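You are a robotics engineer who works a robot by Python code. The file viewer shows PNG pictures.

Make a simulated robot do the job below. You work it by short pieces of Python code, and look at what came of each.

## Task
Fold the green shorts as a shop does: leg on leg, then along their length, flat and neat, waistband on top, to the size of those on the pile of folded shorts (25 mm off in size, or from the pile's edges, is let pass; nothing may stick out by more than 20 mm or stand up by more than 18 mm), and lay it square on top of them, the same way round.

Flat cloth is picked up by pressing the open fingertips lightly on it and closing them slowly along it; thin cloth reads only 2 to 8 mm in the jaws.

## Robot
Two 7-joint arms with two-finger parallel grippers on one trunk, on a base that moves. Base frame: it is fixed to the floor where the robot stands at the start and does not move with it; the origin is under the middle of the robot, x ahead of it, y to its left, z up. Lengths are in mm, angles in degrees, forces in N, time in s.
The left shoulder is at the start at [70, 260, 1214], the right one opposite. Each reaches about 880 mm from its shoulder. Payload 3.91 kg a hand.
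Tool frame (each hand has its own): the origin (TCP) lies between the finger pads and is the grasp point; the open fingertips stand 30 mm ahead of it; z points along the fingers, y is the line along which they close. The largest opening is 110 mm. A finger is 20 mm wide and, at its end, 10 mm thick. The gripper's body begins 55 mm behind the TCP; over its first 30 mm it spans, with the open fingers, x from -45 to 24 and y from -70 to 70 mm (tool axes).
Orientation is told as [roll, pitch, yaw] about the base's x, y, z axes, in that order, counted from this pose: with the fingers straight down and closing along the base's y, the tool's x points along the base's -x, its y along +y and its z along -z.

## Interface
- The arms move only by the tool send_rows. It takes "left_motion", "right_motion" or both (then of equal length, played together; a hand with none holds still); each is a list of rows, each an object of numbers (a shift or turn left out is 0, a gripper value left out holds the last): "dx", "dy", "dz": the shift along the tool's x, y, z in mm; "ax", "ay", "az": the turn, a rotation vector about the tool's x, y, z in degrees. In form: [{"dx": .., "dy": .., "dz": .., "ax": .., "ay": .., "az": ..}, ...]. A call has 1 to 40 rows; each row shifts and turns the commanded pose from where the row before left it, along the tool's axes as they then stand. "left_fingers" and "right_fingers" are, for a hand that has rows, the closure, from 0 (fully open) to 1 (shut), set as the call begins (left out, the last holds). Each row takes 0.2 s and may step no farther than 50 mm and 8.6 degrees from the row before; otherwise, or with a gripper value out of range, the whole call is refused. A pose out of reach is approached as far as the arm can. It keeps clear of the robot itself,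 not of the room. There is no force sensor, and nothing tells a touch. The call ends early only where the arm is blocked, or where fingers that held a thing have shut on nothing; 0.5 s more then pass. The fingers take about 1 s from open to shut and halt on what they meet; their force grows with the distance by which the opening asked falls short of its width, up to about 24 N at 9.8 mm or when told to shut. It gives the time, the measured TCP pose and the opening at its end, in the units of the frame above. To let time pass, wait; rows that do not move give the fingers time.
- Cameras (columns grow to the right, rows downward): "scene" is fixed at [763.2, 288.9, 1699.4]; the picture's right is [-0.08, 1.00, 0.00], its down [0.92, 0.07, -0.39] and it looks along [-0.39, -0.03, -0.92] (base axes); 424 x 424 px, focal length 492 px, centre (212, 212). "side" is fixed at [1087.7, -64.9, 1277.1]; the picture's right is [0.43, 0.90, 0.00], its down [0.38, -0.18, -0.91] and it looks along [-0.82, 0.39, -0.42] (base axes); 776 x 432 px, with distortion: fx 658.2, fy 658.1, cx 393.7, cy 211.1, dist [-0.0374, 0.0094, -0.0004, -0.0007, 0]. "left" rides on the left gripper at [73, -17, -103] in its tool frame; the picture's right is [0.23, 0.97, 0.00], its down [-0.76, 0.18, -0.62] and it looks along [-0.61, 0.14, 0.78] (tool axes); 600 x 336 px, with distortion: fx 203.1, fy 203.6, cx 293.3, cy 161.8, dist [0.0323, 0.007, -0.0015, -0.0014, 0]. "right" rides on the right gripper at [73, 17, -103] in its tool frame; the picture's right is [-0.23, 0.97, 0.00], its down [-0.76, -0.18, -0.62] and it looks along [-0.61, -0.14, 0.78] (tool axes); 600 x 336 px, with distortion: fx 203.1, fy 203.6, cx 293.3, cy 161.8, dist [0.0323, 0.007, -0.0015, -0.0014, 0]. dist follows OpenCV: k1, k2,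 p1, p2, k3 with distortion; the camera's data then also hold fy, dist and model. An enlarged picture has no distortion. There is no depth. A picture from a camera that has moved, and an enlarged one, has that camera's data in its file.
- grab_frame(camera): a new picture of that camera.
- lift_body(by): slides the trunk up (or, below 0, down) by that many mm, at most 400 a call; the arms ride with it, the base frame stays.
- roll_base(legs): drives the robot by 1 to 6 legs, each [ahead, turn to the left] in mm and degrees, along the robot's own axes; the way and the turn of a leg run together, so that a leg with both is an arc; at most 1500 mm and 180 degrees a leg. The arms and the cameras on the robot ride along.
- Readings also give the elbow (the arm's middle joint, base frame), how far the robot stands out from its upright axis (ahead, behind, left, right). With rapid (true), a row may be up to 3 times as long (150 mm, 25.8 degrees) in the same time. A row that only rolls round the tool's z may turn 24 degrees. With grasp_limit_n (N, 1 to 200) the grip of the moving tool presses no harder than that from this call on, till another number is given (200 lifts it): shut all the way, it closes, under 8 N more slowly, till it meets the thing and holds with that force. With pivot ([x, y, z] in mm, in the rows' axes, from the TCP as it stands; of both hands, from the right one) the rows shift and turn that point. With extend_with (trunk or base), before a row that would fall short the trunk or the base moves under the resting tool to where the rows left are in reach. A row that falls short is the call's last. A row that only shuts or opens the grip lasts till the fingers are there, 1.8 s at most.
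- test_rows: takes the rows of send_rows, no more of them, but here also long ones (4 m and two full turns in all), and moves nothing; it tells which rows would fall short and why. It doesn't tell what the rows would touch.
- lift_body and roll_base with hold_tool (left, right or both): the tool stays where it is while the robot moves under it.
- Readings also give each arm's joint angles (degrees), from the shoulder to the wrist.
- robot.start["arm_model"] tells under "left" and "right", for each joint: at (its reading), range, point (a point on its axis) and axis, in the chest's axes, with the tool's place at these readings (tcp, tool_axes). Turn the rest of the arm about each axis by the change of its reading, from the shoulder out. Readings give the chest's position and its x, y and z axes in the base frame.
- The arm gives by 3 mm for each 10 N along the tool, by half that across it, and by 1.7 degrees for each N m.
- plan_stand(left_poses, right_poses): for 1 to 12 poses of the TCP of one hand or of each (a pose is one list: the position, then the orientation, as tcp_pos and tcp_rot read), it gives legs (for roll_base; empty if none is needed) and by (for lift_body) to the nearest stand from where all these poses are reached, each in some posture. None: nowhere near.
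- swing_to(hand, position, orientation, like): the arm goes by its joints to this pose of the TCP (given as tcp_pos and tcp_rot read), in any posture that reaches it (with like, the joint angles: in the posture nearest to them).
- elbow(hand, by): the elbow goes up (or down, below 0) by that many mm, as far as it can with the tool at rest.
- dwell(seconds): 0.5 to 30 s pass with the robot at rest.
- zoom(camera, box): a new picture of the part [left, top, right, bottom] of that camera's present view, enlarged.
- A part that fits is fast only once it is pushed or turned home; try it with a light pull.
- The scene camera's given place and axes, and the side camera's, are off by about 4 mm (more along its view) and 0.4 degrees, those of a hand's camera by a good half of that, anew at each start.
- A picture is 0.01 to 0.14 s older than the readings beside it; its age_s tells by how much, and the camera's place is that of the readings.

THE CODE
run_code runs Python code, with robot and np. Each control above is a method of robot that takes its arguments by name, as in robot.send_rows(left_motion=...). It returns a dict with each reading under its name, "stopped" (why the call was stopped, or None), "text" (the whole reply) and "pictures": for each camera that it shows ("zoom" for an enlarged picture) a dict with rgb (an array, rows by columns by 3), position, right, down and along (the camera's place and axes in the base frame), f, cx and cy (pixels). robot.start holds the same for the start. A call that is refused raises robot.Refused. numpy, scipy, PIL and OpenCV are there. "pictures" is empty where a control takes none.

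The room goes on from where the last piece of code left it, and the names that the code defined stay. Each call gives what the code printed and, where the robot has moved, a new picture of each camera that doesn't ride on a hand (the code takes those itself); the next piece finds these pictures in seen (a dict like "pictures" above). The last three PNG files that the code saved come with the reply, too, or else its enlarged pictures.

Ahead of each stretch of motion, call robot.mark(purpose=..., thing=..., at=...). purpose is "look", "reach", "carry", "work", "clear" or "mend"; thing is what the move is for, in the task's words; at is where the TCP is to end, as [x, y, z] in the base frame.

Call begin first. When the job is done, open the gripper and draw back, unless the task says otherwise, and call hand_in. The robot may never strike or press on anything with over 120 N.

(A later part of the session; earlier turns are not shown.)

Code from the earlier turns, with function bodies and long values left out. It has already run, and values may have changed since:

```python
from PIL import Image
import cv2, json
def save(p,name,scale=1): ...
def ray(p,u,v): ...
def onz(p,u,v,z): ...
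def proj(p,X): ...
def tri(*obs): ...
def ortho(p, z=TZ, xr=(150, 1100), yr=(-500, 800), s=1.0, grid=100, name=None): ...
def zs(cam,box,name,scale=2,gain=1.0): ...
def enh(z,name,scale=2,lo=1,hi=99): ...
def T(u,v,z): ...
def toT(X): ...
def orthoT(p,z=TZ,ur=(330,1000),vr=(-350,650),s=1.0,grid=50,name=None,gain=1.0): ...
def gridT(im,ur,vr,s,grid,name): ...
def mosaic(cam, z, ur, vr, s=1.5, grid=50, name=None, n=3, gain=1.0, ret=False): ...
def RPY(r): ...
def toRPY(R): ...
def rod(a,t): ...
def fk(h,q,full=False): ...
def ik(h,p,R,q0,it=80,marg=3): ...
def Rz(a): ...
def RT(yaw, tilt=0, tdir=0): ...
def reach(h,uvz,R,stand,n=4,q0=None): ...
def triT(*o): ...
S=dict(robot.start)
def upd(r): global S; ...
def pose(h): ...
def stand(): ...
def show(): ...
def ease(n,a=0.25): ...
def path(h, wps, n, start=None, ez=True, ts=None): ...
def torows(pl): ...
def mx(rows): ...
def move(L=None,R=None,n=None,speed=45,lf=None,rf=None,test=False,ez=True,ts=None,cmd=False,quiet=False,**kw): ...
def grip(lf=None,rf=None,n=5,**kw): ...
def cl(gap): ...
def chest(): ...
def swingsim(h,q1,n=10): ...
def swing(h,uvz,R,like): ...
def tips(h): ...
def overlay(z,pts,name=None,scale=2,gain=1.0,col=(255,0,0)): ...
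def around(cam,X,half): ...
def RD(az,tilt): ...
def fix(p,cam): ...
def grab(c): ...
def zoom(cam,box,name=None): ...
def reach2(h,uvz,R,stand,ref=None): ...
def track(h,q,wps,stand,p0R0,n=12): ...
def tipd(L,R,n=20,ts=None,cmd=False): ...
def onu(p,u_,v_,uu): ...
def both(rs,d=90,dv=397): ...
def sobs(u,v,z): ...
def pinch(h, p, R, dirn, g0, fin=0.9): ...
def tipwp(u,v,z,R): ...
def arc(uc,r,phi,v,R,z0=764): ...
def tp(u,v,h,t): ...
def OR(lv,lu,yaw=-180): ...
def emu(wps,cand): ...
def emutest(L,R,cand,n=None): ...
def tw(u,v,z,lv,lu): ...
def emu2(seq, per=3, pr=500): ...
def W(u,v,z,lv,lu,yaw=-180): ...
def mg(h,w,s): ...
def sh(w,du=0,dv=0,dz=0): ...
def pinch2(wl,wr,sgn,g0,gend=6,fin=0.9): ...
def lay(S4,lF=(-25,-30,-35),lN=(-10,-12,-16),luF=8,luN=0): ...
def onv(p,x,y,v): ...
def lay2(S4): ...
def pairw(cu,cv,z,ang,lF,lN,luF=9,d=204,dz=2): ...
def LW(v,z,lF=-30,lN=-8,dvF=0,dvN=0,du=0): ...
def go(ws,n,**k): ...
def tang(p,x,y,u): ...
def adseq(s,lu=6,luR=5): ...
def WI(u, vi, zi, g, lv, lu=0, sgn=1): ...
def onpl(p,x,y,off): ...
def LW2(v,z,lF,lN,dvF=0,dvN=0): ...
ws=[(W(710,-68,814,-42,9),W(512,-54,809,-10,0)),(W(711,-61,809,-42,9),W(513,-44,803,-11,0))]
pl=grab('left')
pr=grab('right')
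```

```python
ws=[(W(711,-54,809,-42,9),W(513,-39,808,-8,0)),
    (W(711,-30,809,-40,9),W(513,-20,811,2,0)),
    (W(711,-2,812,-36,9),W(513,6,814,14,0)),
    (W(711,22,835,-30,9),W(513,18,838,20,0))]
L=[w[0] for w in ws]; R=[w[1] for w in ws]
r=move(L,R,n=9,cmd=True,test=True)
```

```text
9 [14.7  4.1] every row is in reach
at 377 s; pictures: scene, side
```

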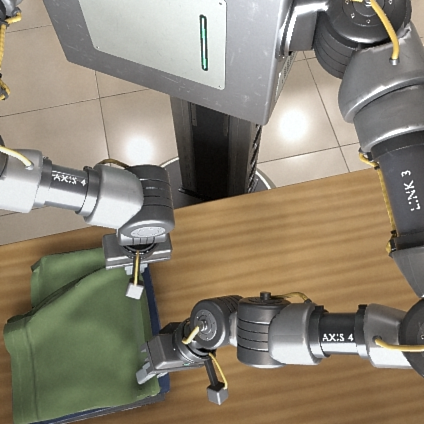

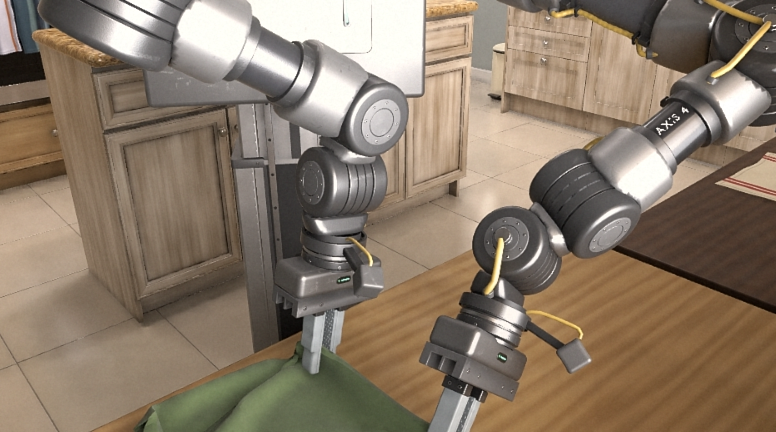

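```python
robot.mark(purpose='clear',thing='green shorts',at=list(T(*ws[-1][0][0])))
move(L[:1],R[:1],n=3,cmd=True,lf=cl(24),rf=cl(25),quiet=True)
print(S['left_finger_gap'],S['right_finger_gap'])
move(L[1:],R[1:],n=8,cmd=True)
pl=grab('left'); pr=grab('right'); save(pl,'l.png',1.6); save(pr,'r.png',1.6)
mosaic('scene',803,(400,800),(-350,80),s=2.2,name='m.png',gain=1.2)
```

```text
24.3 25.0
rows 8
t 380.4 stopped None stand [ 205.8  146.7  -35.1 1230. ]
left T [705.8  37.2 860.8] z [ 16. -50. -85.] x [99.  8. 14.] gap 24.1 q [87.0, 43.3, -121.4, 123.5, -31.8, -36.5, 8.6] elb [ 790.  349. 1198.]
right T [512.9   7.5 866.5] z [  0.  34. -94.] x [100.  -0.   0.] gap 25.0 q [87.3, -1.3, -112.0, 109.9, -50.8, -4.4, -17.3] elb [ 445. -291. 1200.]
at 380 s; pictures: scene, side, l.png, r.png, m.png
```

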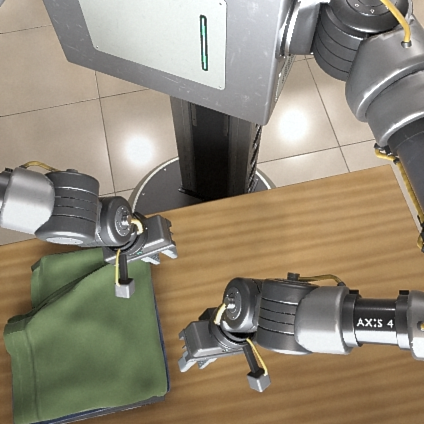

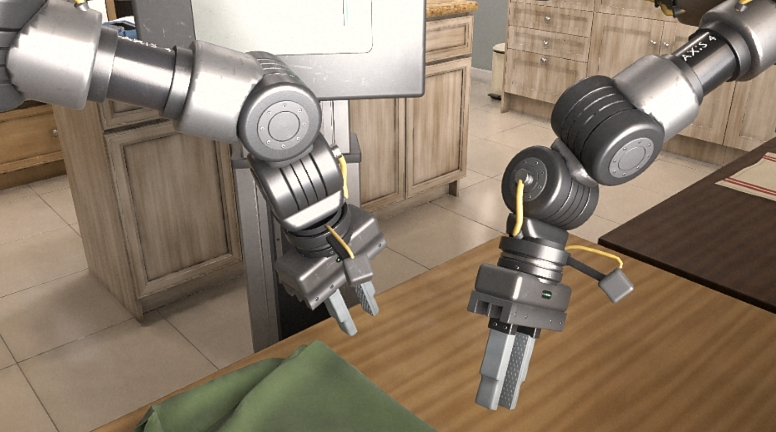

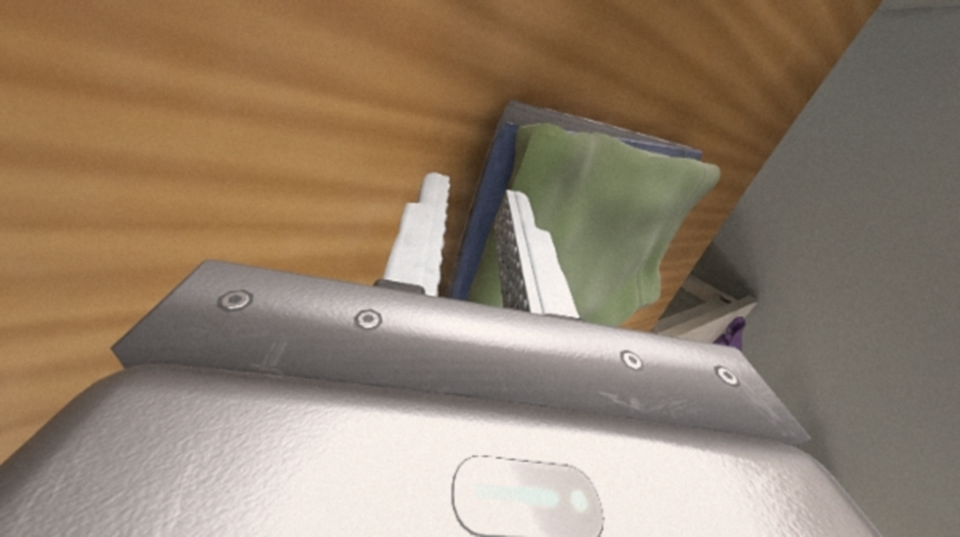

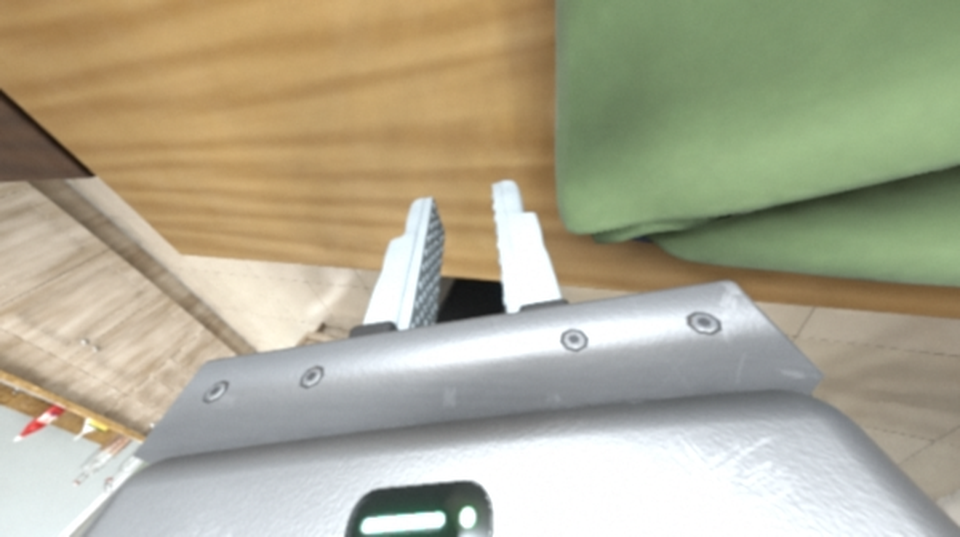

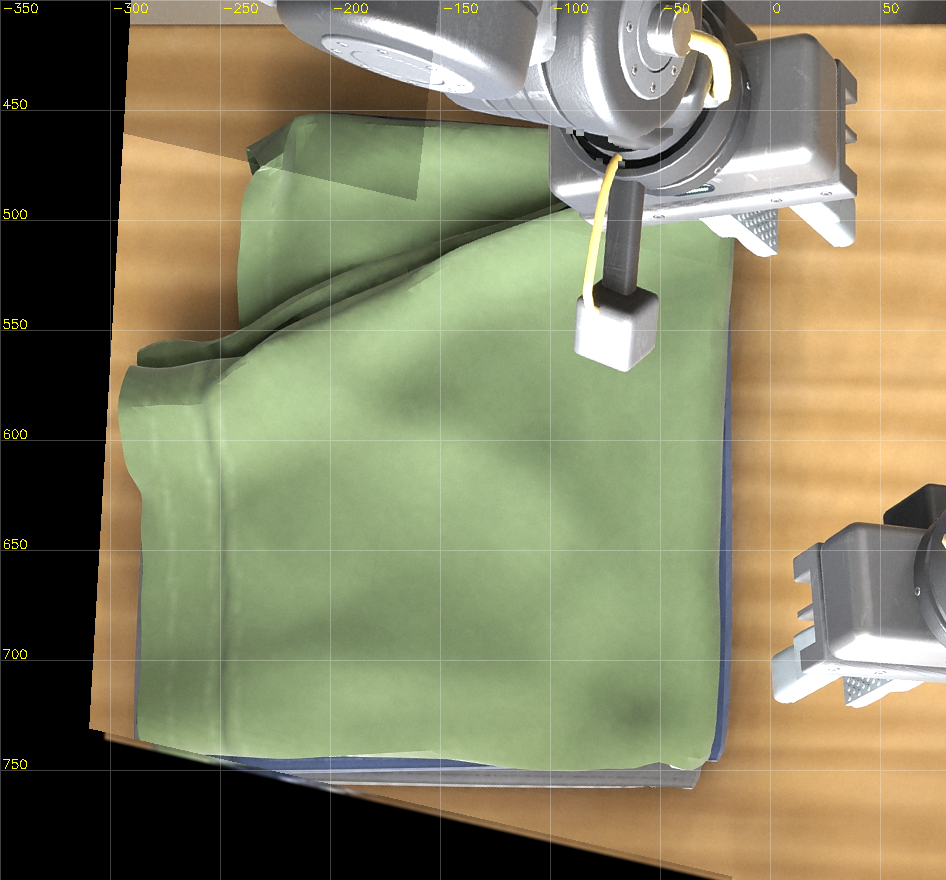

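```python
zl=zs('left',(360,80,470,215),'z1.png',1.8,1.2)
zc=zs('scene',(0,245,110,355),'z2.png',2.0,1.3)
zd=zs('side',(110,330,330,432),'z3.png',1.5,1.3)
print(zl['rgb'].shape,zc['rgb'].shape,zd['rgb'].shape)
```

```text
(332, 600, 3) (424, 424, 3) (436, 776, 3)
at 380 s; pictures: z1.png, z2.png, z3.png
```

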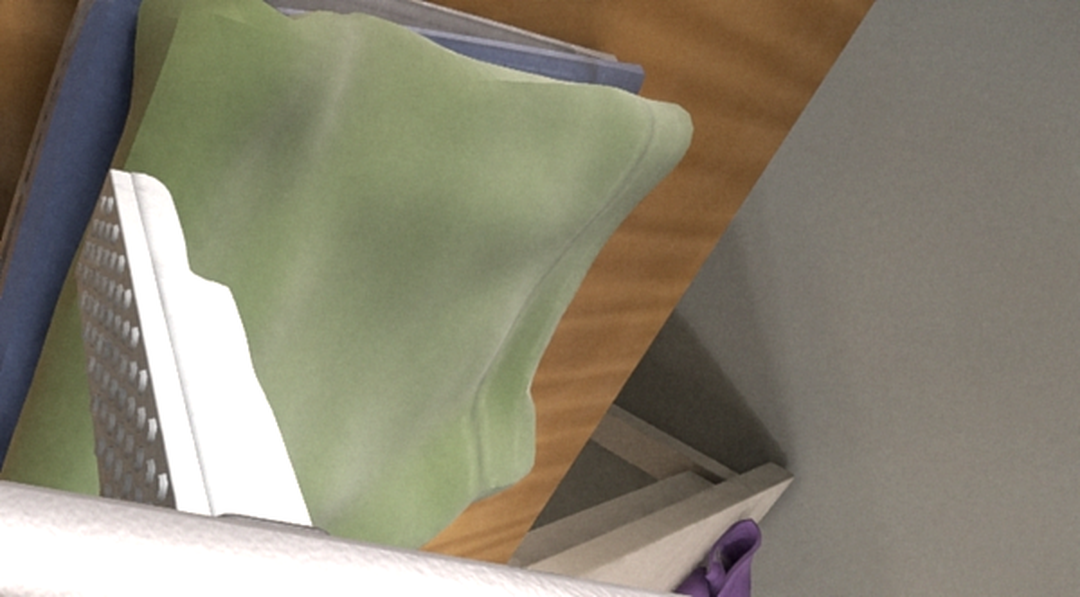

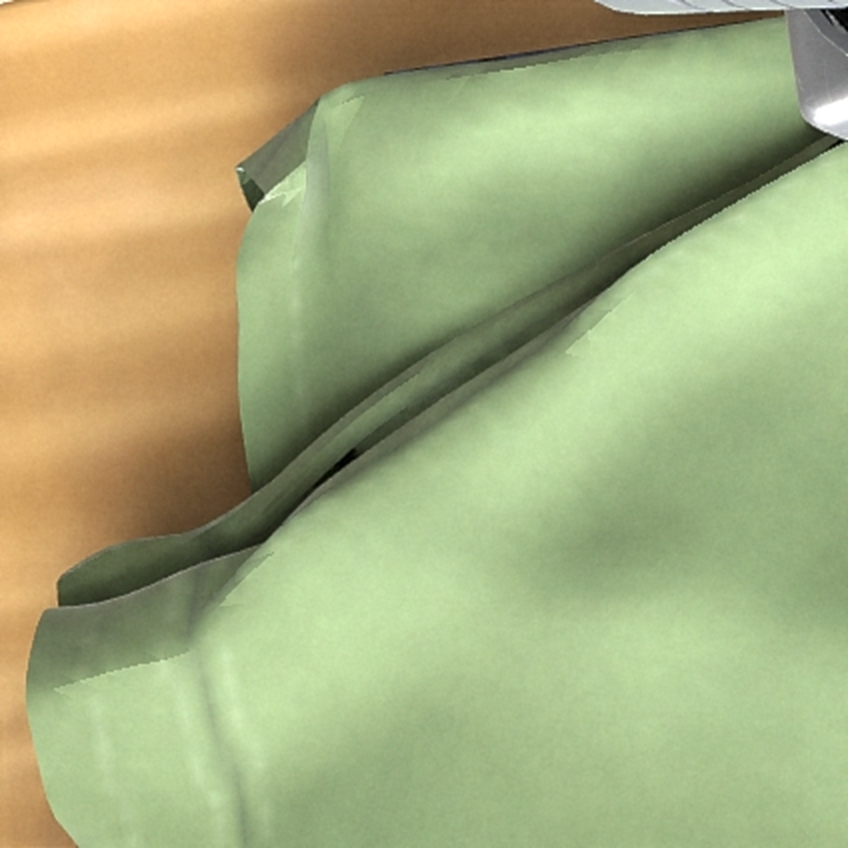

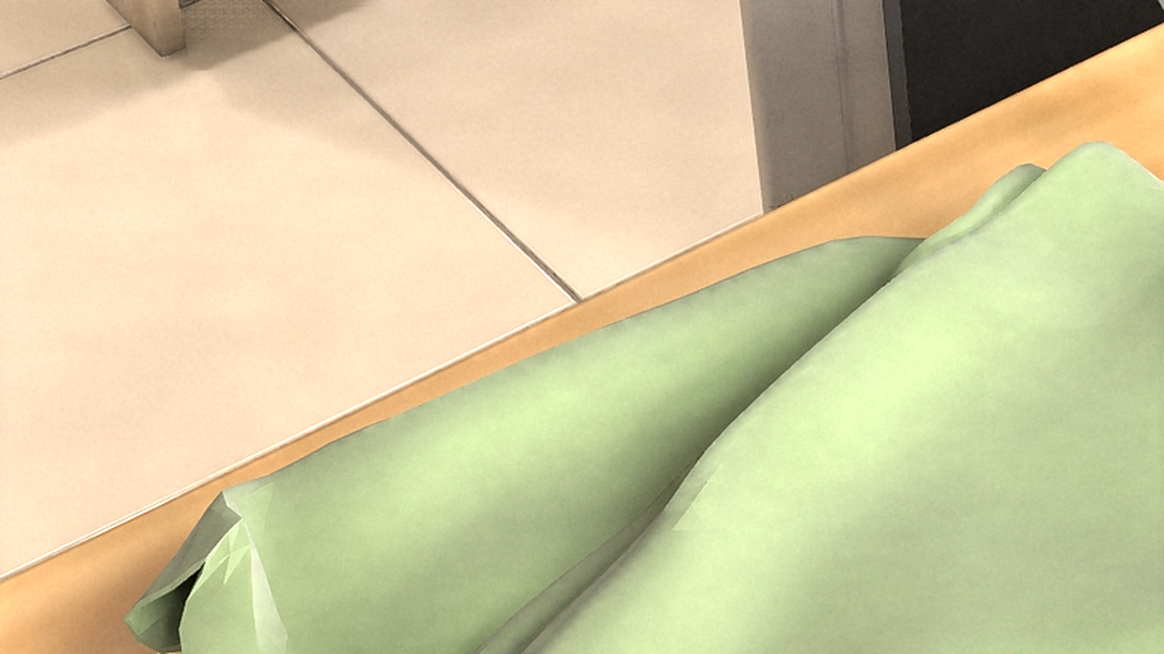

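```python
def gmask(p):
    a=np.asarray(p['rgb']).astype(float); a=cv2.GaussianBlur(a,(3,3),0)
    return (a[...,1]>a[...,0]*1.03)&(a[...,1]>a[...,2]*1.12)
ml=gmask(zl)
def inm(p,m,X):
    q=proj(p,np.array([X]))[0]; x,y=int(round(q[0])),int(round(q[1]))
    if not(0<=x<m.shape[1] and 0<=y<m.shape[0]): return None
    return m[y,x]
zc2=zoom('scene',[0,314,110,424]); mc=gmask(zc2)
for y in range(20,420,20):
    xs=np.where(mc[y])[0]
    if len(xs)==0: continue
    x=xs[0]+1; top=None
    for z in np.arange(790,850,1.):
        if inm(zl,ml,onz(zc2,x,y,z)): top=z
        else: break
    if top: print(y,x,toT(onz(zc2,x,y,top)).round())
print('hem corner',triT((zc,238/2,170/2),(zd,126/1.5,618/1.5)))
print('hem kink',triT((zc,322/2,97/2),(zd,224/1.5,491/1.5)))
print('hem top',triT((zc,303/2,172/2),(zd,243/1.5,520/1.5)))
print('waist shadow mark',triT((zc,566/2,353/2),(zd,675/1.5,529/1.5)))
```

```text
20 36 [ 561. -281.  812.]
40 26 [ 570. -286.  813.]
60 18 [ 581. -287.  822.]
80 15 [ 590. -288.  824.]
100 17 [ 598. -289.  820.]
120 22 [ 607. -289.  815.]
140 28 [ 615. -289.  808.]
320 52 [ 693. -290.  792.]
340 53 [ 702. -288.  798.]
360 53 [ 710. -289.  795.]
380 52 [ 719. -289.  799.]
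400 53 [ 727. -291.  794.]
hem corner (array([ 462.8, -243. ,  796.5]), [3.9, 3.9])
hem kink (array([ 452.7, -217.6,  806.2]), [3.3, 3.3])
hem top (array([ 474.1, -221.7,  815.2]), [3.7, 3.7])
waist shadow mark (array([ 534.2, -163.4,  817. ]), [3.0, 3.0])
at 380 s; pictures: 1089_zoom.png
```

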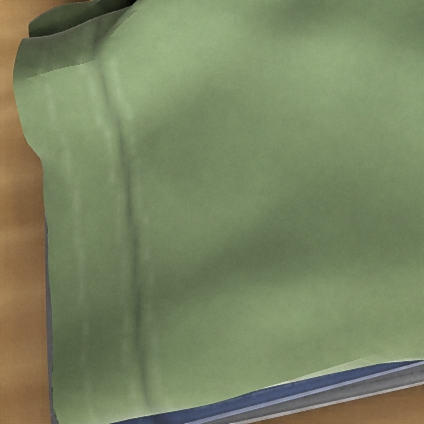

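```python
zl=zoom('left',[385,90,475,205]); 
im=cv2.resize(np.asarray(zl['rgb']).astype(np.uint8),None,fx=2,fy=2,interpolation=cv2.INTER_CUBIC).copy()
pts=[(y,np.where(mc[y])[0][0]+1) for y in range(40,420,10) if mc[y].any()]
print(pts)
for z,c in [(790,(255,0,0)),(800,(255,255,0)),(810,(0,255,255)),(820,(255,0,255)),(830,(255,255,255))]:
    q=proj(zl,np.array([onz(zc2,x,y,z) for y,x in pts]))*2
    for a in q: cv2.circle(im,(int(a[0]),int(a[1])),2,c,-1)
Image.fromarray(im).save('z1.png')
zs('right',(440,0,600,170),'z2.png',1.6,1.0)
```

```text
[(40, np.int64(26)), (50, np.int64(20)), (60, np.int64(18)), (70, np.int64(16)), (80, np.int64(15)), (90, np.int64(16)), (100, np.int64(17)), (110, np.int64(20)), (120, np.int64(22)), (130, np.int64(25)), (140, np.int64(28)), (150, np.int64(36)), (160, np.int64(43)), (170, np.int64(45)), (180, np.int64(45)), (190, np.int64(45)), (200, np.int64(46)), (210, np.int64(46)), (220, np.int64(47)), (230, np.int64(48)), (240, np.int64(48)), (250, np.int64(48)), (260, np.int64(48)), (270, np.int64(49)), (280, np.int64(49)), (290, np.int64(50)), (300, np.int64(51)), (310, np.int64(52)), (320, np.int64(52)), (330, np.int64(53)), (340, np.int64(53)), (350, np.int64(53)), (360, np.int64(53)), (370, np.int64(53)), (380, np.int64(52)), (390, np.int64(52)), (400, np.int64(53)), (410, np.int64(54))]
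at 380 s; pictures: z1.png, z2.png
```

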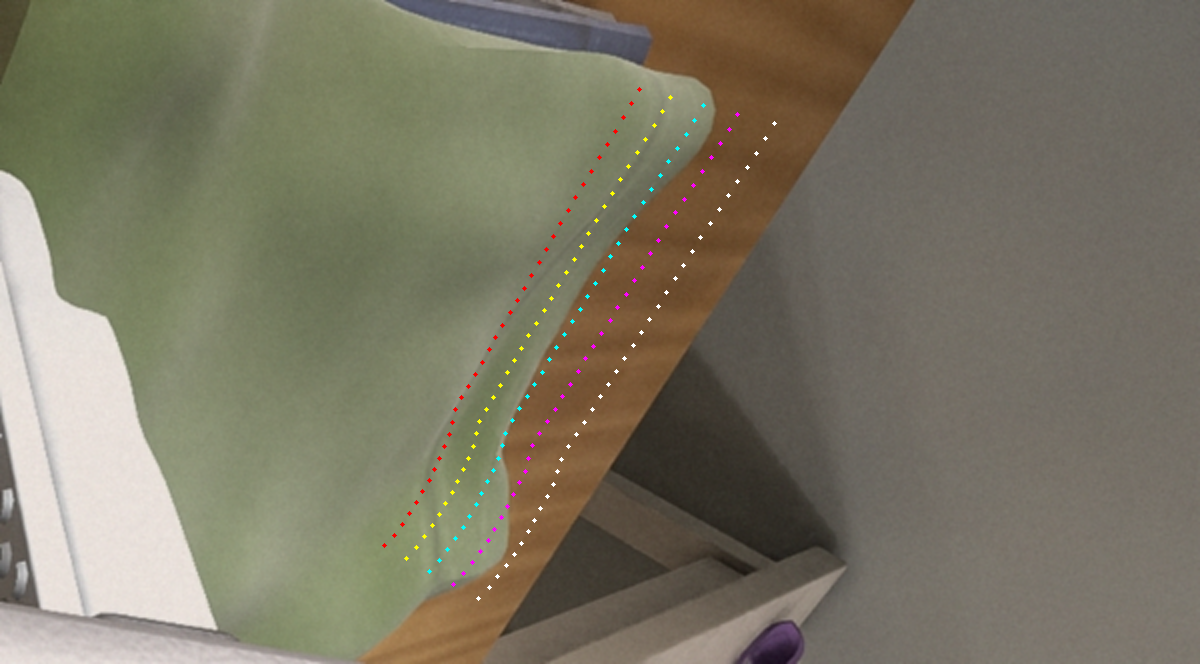

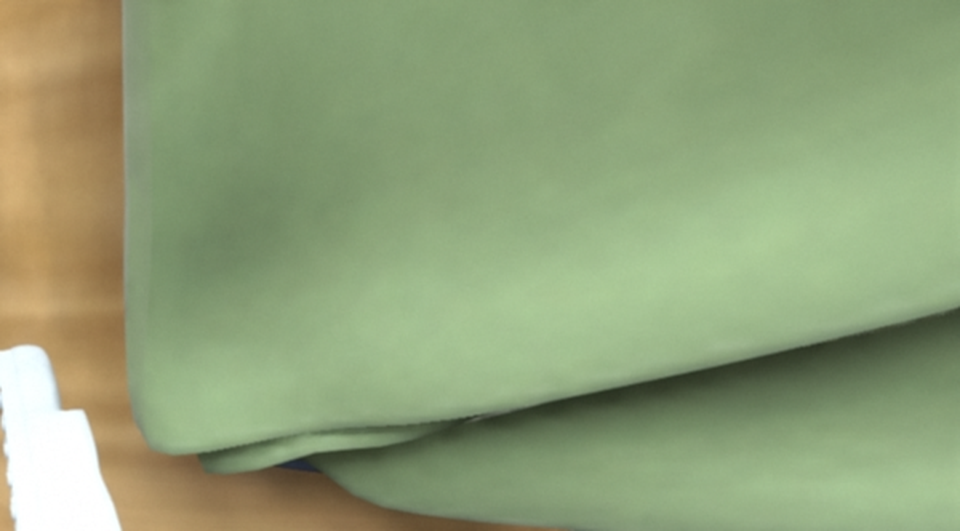

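```python
print('left cam',toT(zl['position']))
zl2=zoom('left',[360,150,440,215]); 
im=cv2.resize(np.asarray(zl2['rgb']).astype(np.uint8),None,fx=2,fy=2,interpolation=cv2.INTER_CUBIC).copy()
ridge=[(585,-285),(582,-270),(578,-255),(568,-240),(558,-220),(548,-200),(538,-180),(530,-160),(522,-140),(515,-120)]
for z,c in [(800,(255,255,0)),(810,(0,255,255)),(820,(255,0,255)),(830,(255,255,255))]:
    q=proj(zl2,np.array([T(u,v,z) for u,v in ridge]))*2
    for a in q: cv2.circle(im,(int(a[0]),int(a[1])),3,c,-1)
Image.fromarray(im).save('z1.png')
zd2=zoom('side',[120,325,400,432])
im=cv2.resize(np.asarray(zd2['rgb']).astype(np.uint8),None,fx=1.6,fy=1.6,interpolation=cv2.INTER_CUBIC).copy()
for line in ([(466,v) for v in range(-210,-50,20)],[(u,-33) for u in range(490,600,20)],[(u-5,v) for u,v in ridge[4:]]+[(503,-100),(497,-80),(493,-60)]):
  for z,c in [(800,(255,255,0)),(810,(0,255,255)),(820,(255,0,255))]:
    q=proj(zd2,np.array([T(u,v,z) for u,v in line]))*1.6
    for a in q: cv2.circle(im,(int(a[0]),int(a[1])),3,c,-1)
Image.fromarray(im).save('z2.png')
```

```text
left cam [761.2 108.5 948.6]
at 380 s; pictures: z1.png, z2.png
```

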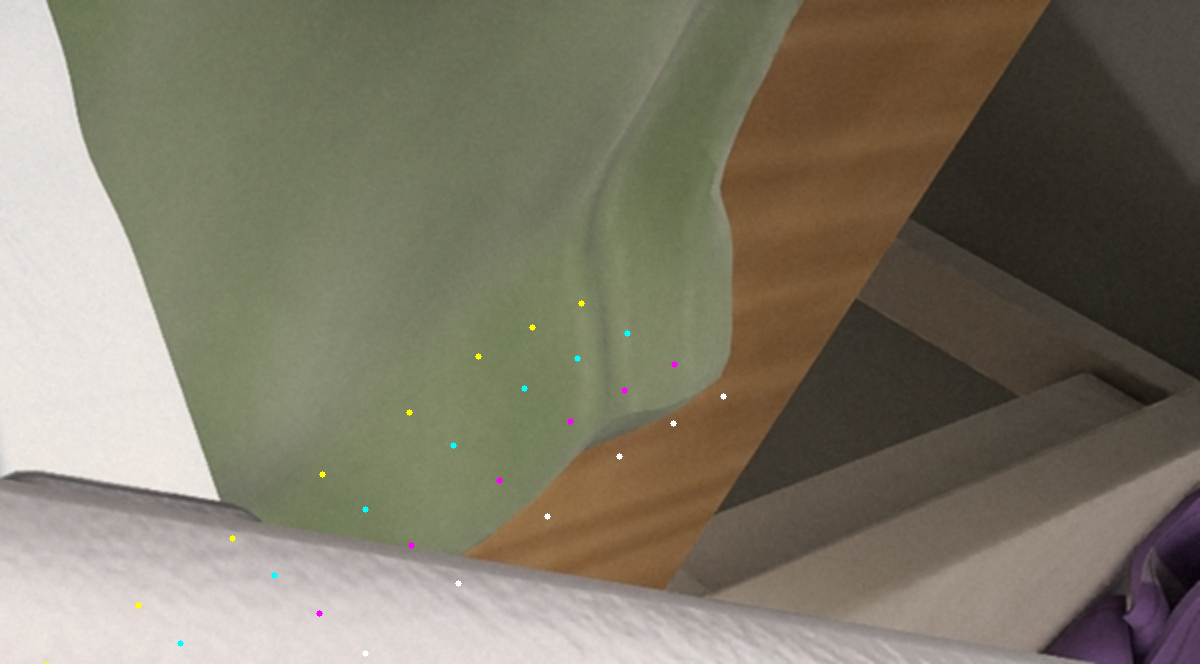

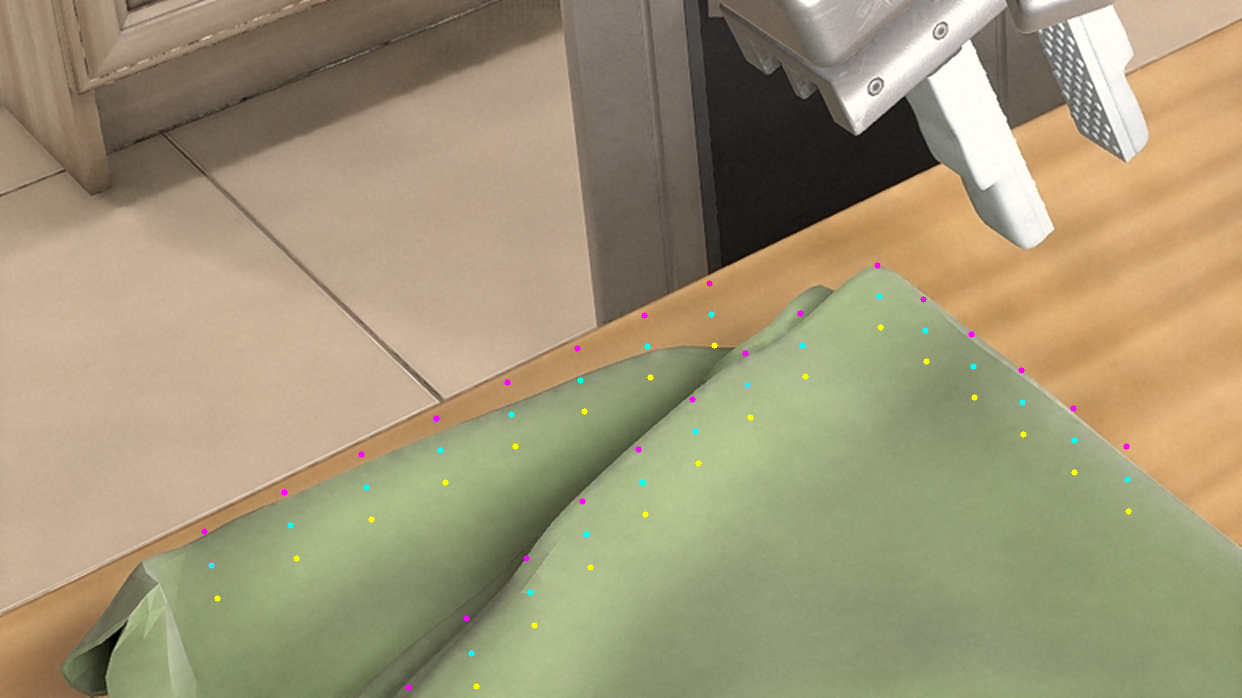

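```python
Rw=[W(530,-30,872,22,0),W(580,-170,880,26,0),W(612,-272,848,28,0)]
robot.mark(purpose='reach',thing='green shorts (waistband end)',at=list(T(*Rw[-1][0])))
r=move(None,Rw,n=10,cmd=True,test=True)
if 'every row' in r['text']:
    move(None,Rw,n=10,cmd=True,rf=cl(12))
    pr=grab('right'); save(pr,'r.png',1.6)
    q=proj(pr,np.array([T(590,-288,810)]))[0]; print(q)
    zr=zs('right',(int(q[0]-70),int(q[1]-60),int(q[0]+70),int(q[1]+40)),'z1.png',1.6)
```

```text
10 [39.8  1.1] every row is in reach
rows 10
t 382.7 stopped None stand [ 205.8  146.7  -35.1 1224.1]
left T [705.7  36.9 860.8] z [ 16. -50. -85.] x [99.  8. 14.] gap 24.1 q [87.9, 43.3, -121.4, 124.2, -32.7, -36.3, 9.7] elb [ 791.  349. 1197.]
right T [ 611.4 -286.7  874.8] z [ -0.  47. -88.] x [100.   0.  -0.] gap 12.1 q [92.2, 14.5, -123.8, 66.5, -47.5, 40.5, -64.0] elb [ 380. -378. 1221.]
[332.3 127.7]
at 383 s; pictures: scene, side, r.png, z1.png
```

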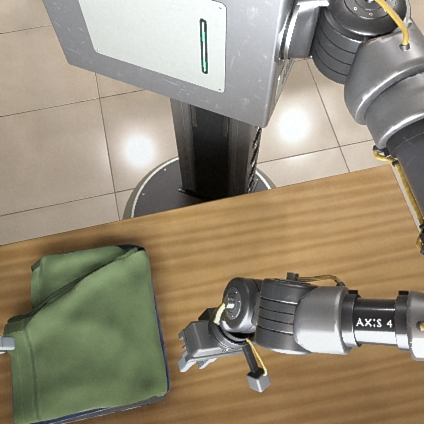

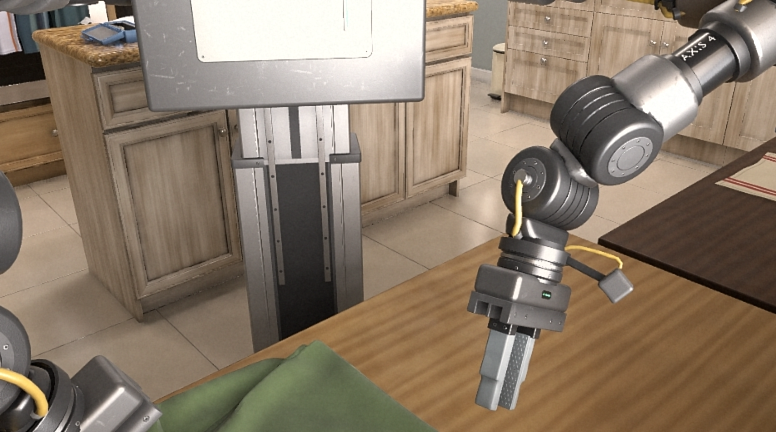

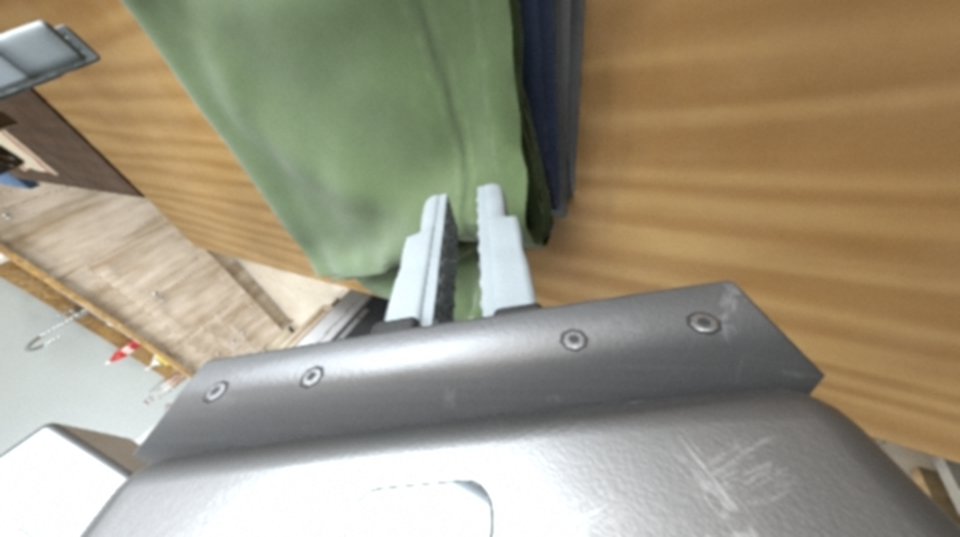

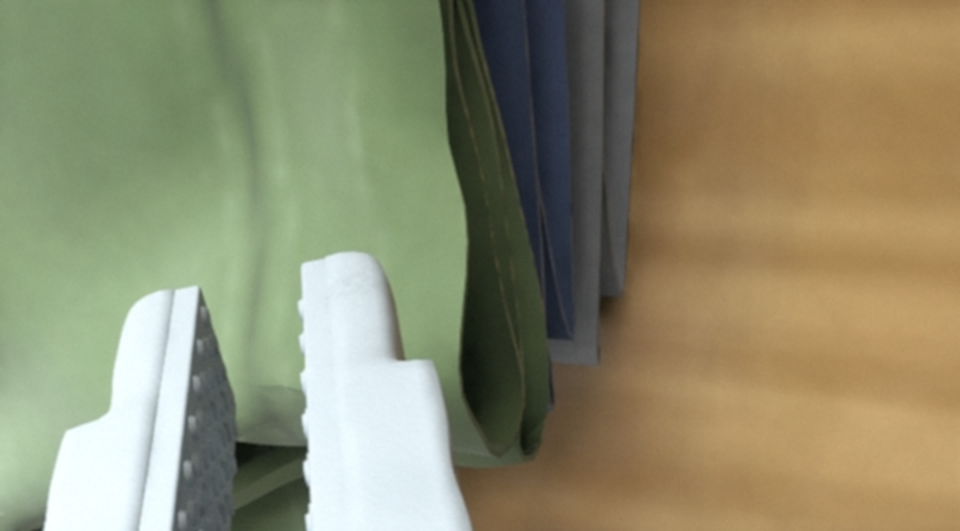

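```python
zr=zoom('right',[300,60,380,165])
im=cv2.resize(np.asarray(zr['rgb']).astype(np.uint8),None,fx=2.2,fy=2.2,interpolation=cv2.INTER_CUBIC).astype(float)
im=(im*1.5).clip(0,255).astype(np.uint8).copy()
for z,c in [(790,(255,0,0)),(800,(255,255,0)),(810,(0,255,255)),(820,(255,0,255)),(830,(255,255,255))]:
    q=proj(zr,np.array([onz(zc2,x,y,z) for y,x in pts]))*2.2
    for a in q: cv2.circle(im,(int(a[0]),int(a[1])),2,c,-1)
Image.fromarray(im).save('z1.png')
zs('left',(360,80,470,215),'z2.png',1.6,1.2)
mosaic('scene',803,(400,800),(-350,80),s=2.2,name='m.png',gain=1.2)
```

```text
at 383 s; pictures: z1.png, z2.png, m.png
```

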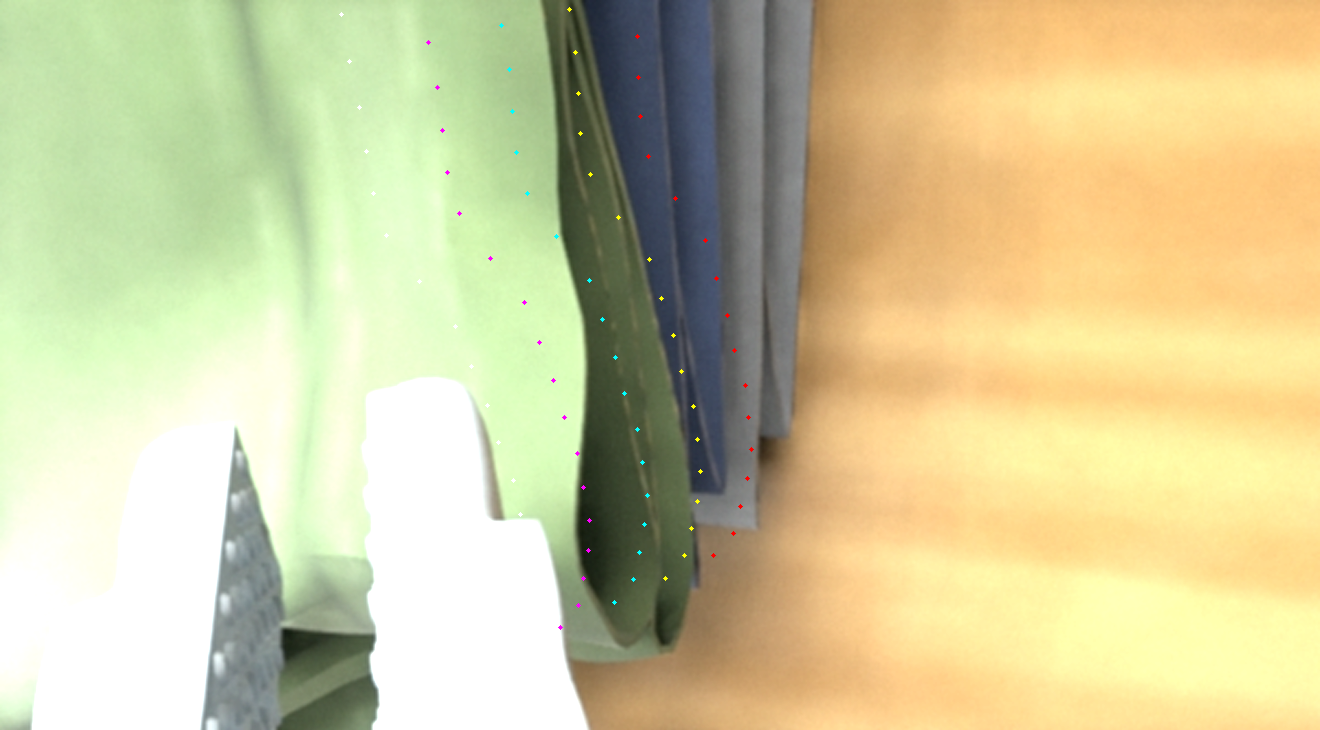

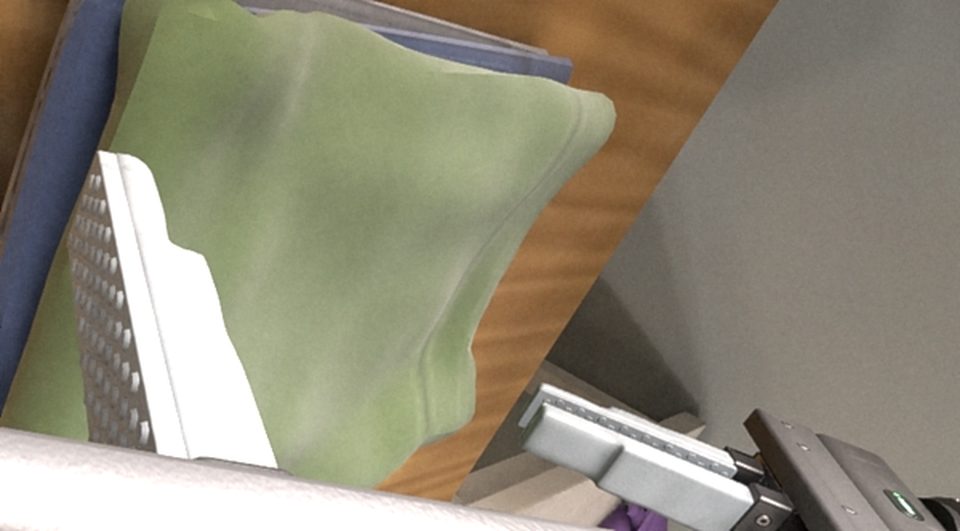

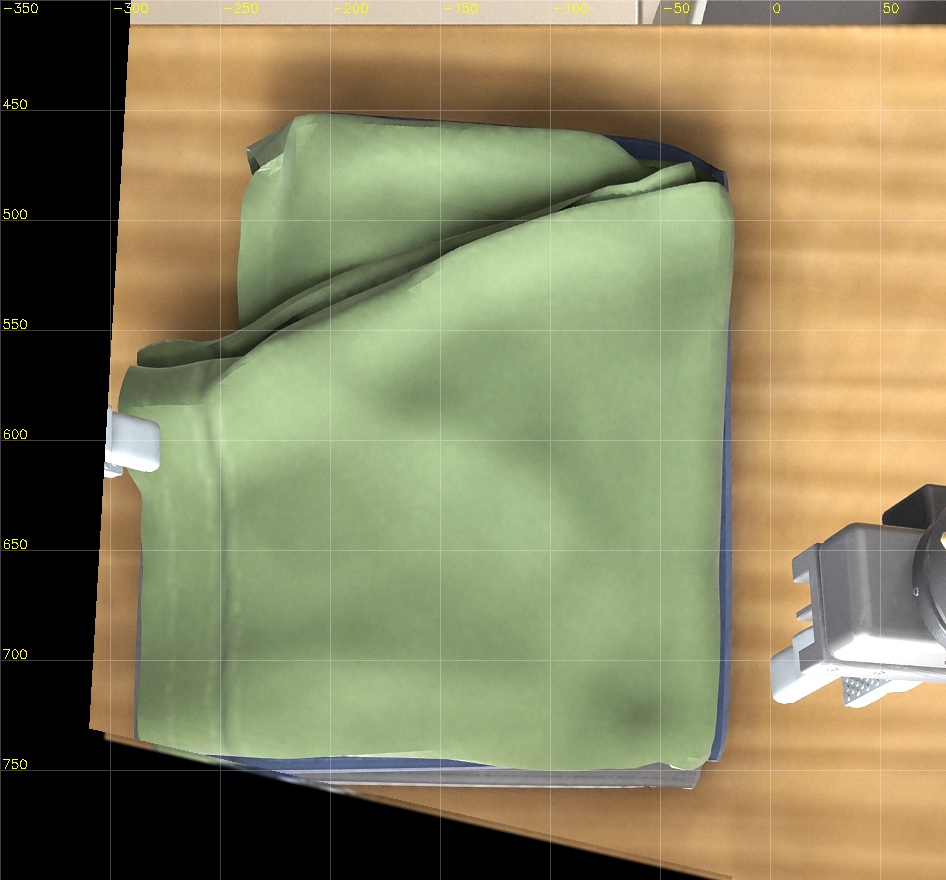

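```python
Rw=[W(602,-271,826,10,0),W(592,-270,810,2,0),W(579,-270,803.5,0,0),W(572,-270,796.5,0,0)]
robot.mark(purpose='work',thing='green shorts (waistband end)',at=list(T(*Rw[-1][0])))
move(None,Rw,n=9,cmd=True,ts=np.array([0.35,0.58,0.8,1.0]))
pr=grab('right'); save(pr,'r.png',1.6)
zr=zs('right',(262,70,400,170),'z1.png',1.6,1.3)
zs('left',(360,80,470,215),'z2.png',1.6,1.2)
```

```text
rows 9
t 385.0 stopped None stand [ 205.8  146.7  -35.1 1224.2]
left T [705.7  37.4 860.8] z [ 16. -50. -85.] x [99.  8. 14.] gap 24.1 q [87.9, 43.3, -121.4, 124.1, -32.7, -36.3, 9.6] elb [ 790.  349. 1197.]
right T [ 573.4 -270.   828.8] z [   1.    0. -100.] x [100.  -0.   1.] gap 12.1 q [93.6, 10.5, -126.9, 87.0, -53.5, 5.2, -47.8] elb [ 398. -359. 1229.]
OFF right [ 1.4 -0.   2.3]
at 385 s; pictures: scene, side, r.png, z1.png, z2.png
```

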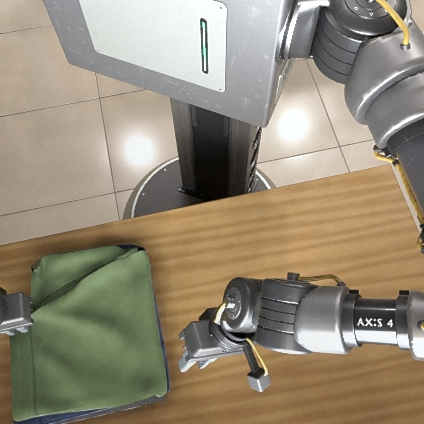

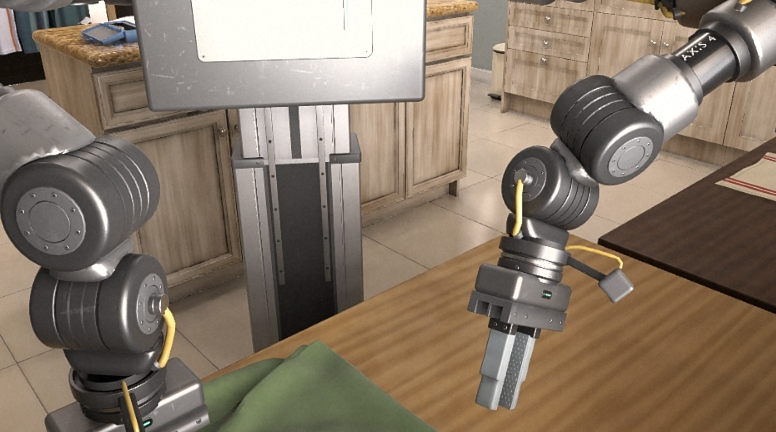

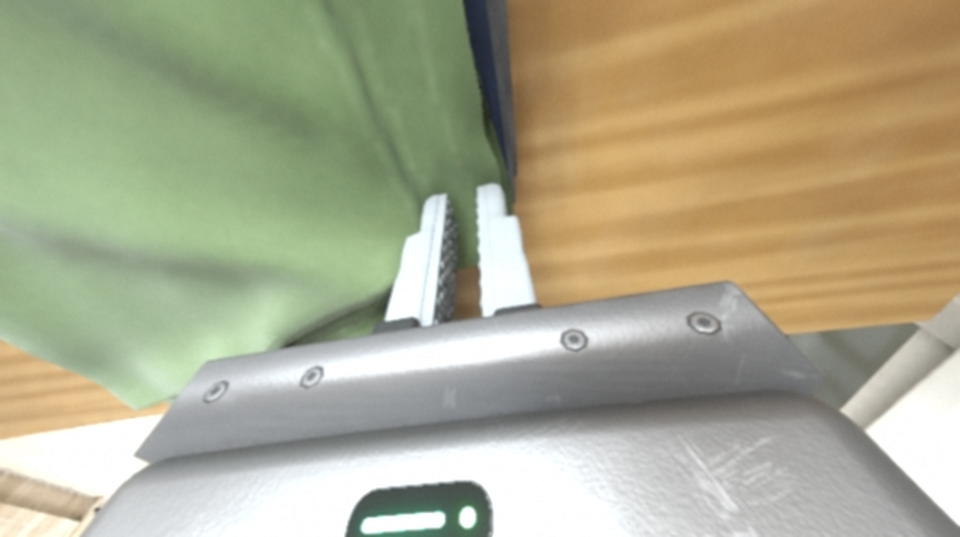

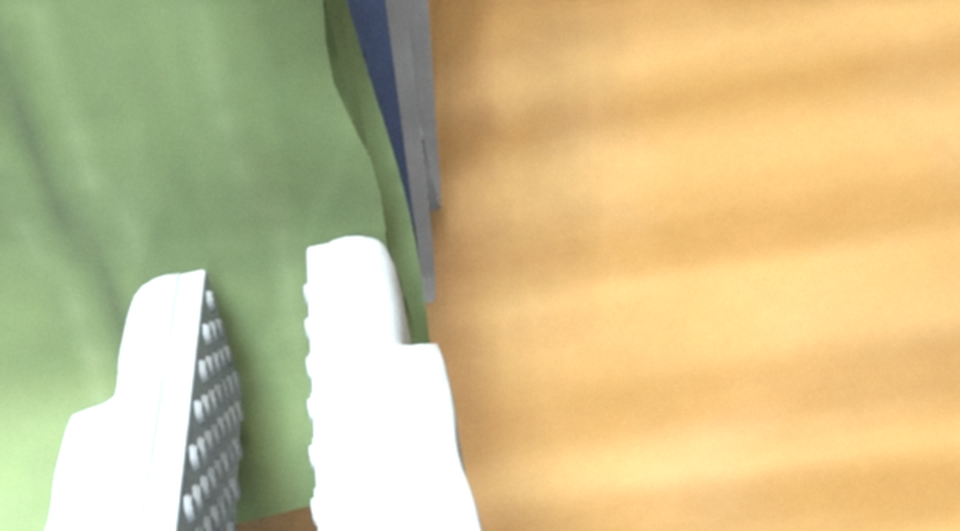

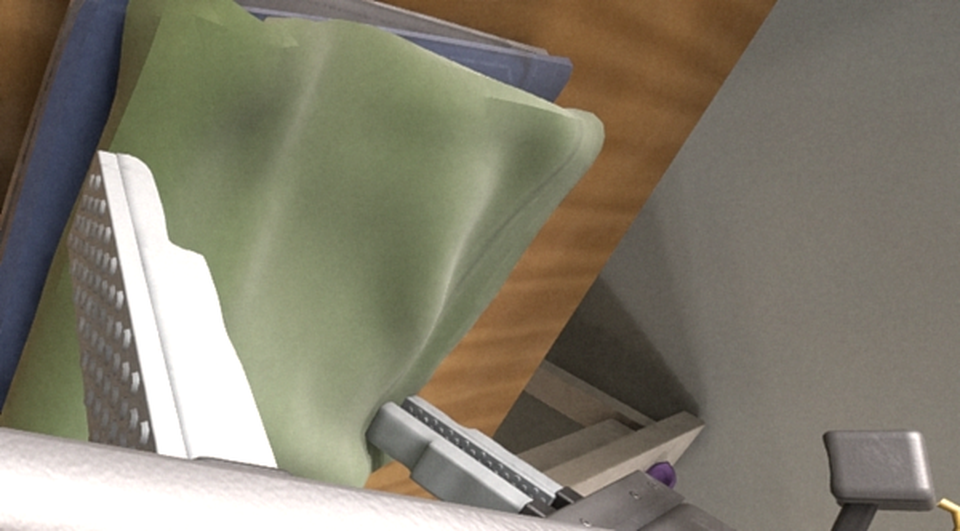

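```python
mosaic('scene',803,(400,800),(-350,80),s=2.2,name='m.png',gain=1.2)
zl=zs('left',(385,80,465,135),'z1.png',1.6,1.3)
zc=zs('scene',(0,354,70,424),'z2.png',1.8,1.3)
```

```text
at 385 s; pictures: m.png, z1.png, z2.png
```

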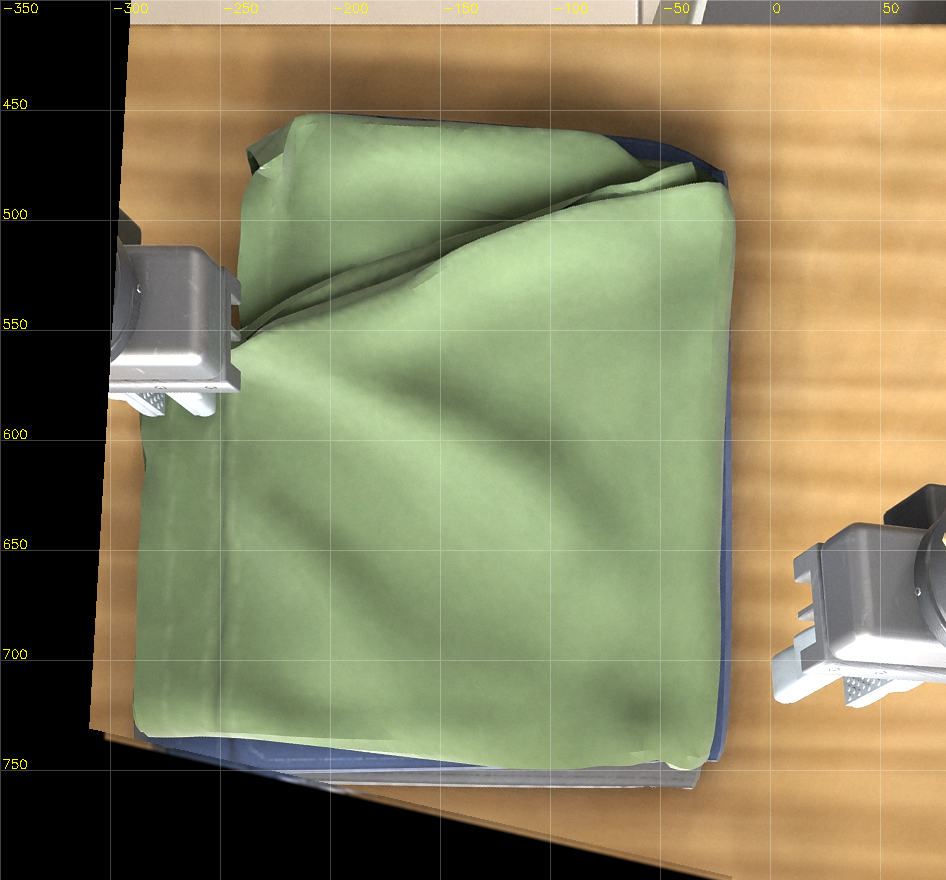

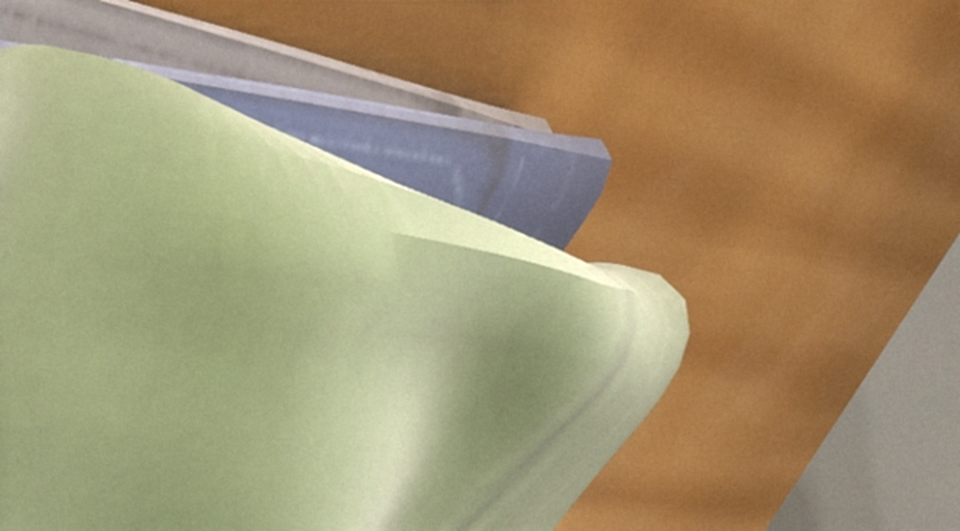

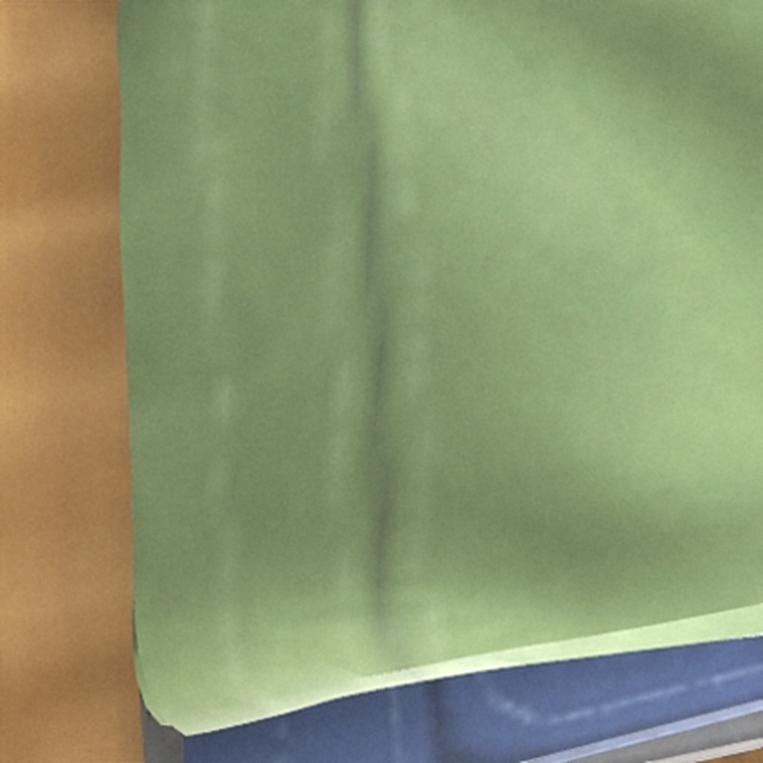

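```python
Rw=[W(574,-270,818,0,0),W(590,-272,840,12,0),W(612,-274,850,28,0)]
robot.mark(purpose='clear',thing='green shorts (waistband end)',at=list(T(*Rw[-1][0])))
move(None,Rw,n=7,cmd=True)
def bandcheck(box_r=(300,60,380,165),box_l=(385,90,475,205)):
    global zc2,pts
    zc2=zoom('scene',[0,314,110,424]); mc=gmask(zc2)
    pts=[(y,np.where(mc[y])[0][0]+1) for y in range(20,420,10) if mc[y].any()]
    for cam,box,name in(('right',box_r,'z1.png'),('left',box_l,'z2.png')):
        z_=zoom(cam,list(box))
        im=cv2.resize(np.asarray(z_['rgb']).astype(np.uint8),None,fx=2,fy=2,interpolation=cv2.INTER_CUBIC).astype(float)
        im=(im*1.25).clip(0,255).astype(np.uint8).copy()
        for z,c in [(790,(255,0,0)),(800,(255,255,0)),(810,(0,255,255)),(820,(255,0,255)),(830,(255,255,255))]:
            q=proj(z_,np.array([onz(zc2,x,y,z) for y,x in pts]))*2
            for a in q: cv2.circle(im,(int(a[0]),int(a[1])),2,c,-1)
        Image.fromarray(im).save(name)
bandcheck()
mosaic('scene',803,(400,800),(-350,80),s=2.2,name='m.png',gain=1.2)
```

```text
rows 7
t 387.1 stopped None stand [ 205.8  146.7  -35.1 1224.1]
left T [705.7  37.  860.8] z [ 16. -50. -85.] x [99.  8. 14.] gap 24.1 q [87.9, 43.3, -121.4, 124.2, -32.7, -36.3, 9.7] elb [ 791.  349. 1197.]
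right T [ 611.6 -288.   876.6] z [  0.  47. -88.] x [100.   0.   0.] gap 12.1 q [92.0, 14.9, -122.6, 66.4, -48.8, 40.0, -64.8] elb [ 379. -379. 1220.]
at 387 s; pictures: scene, side, z1.png, z2.png, m.png
```

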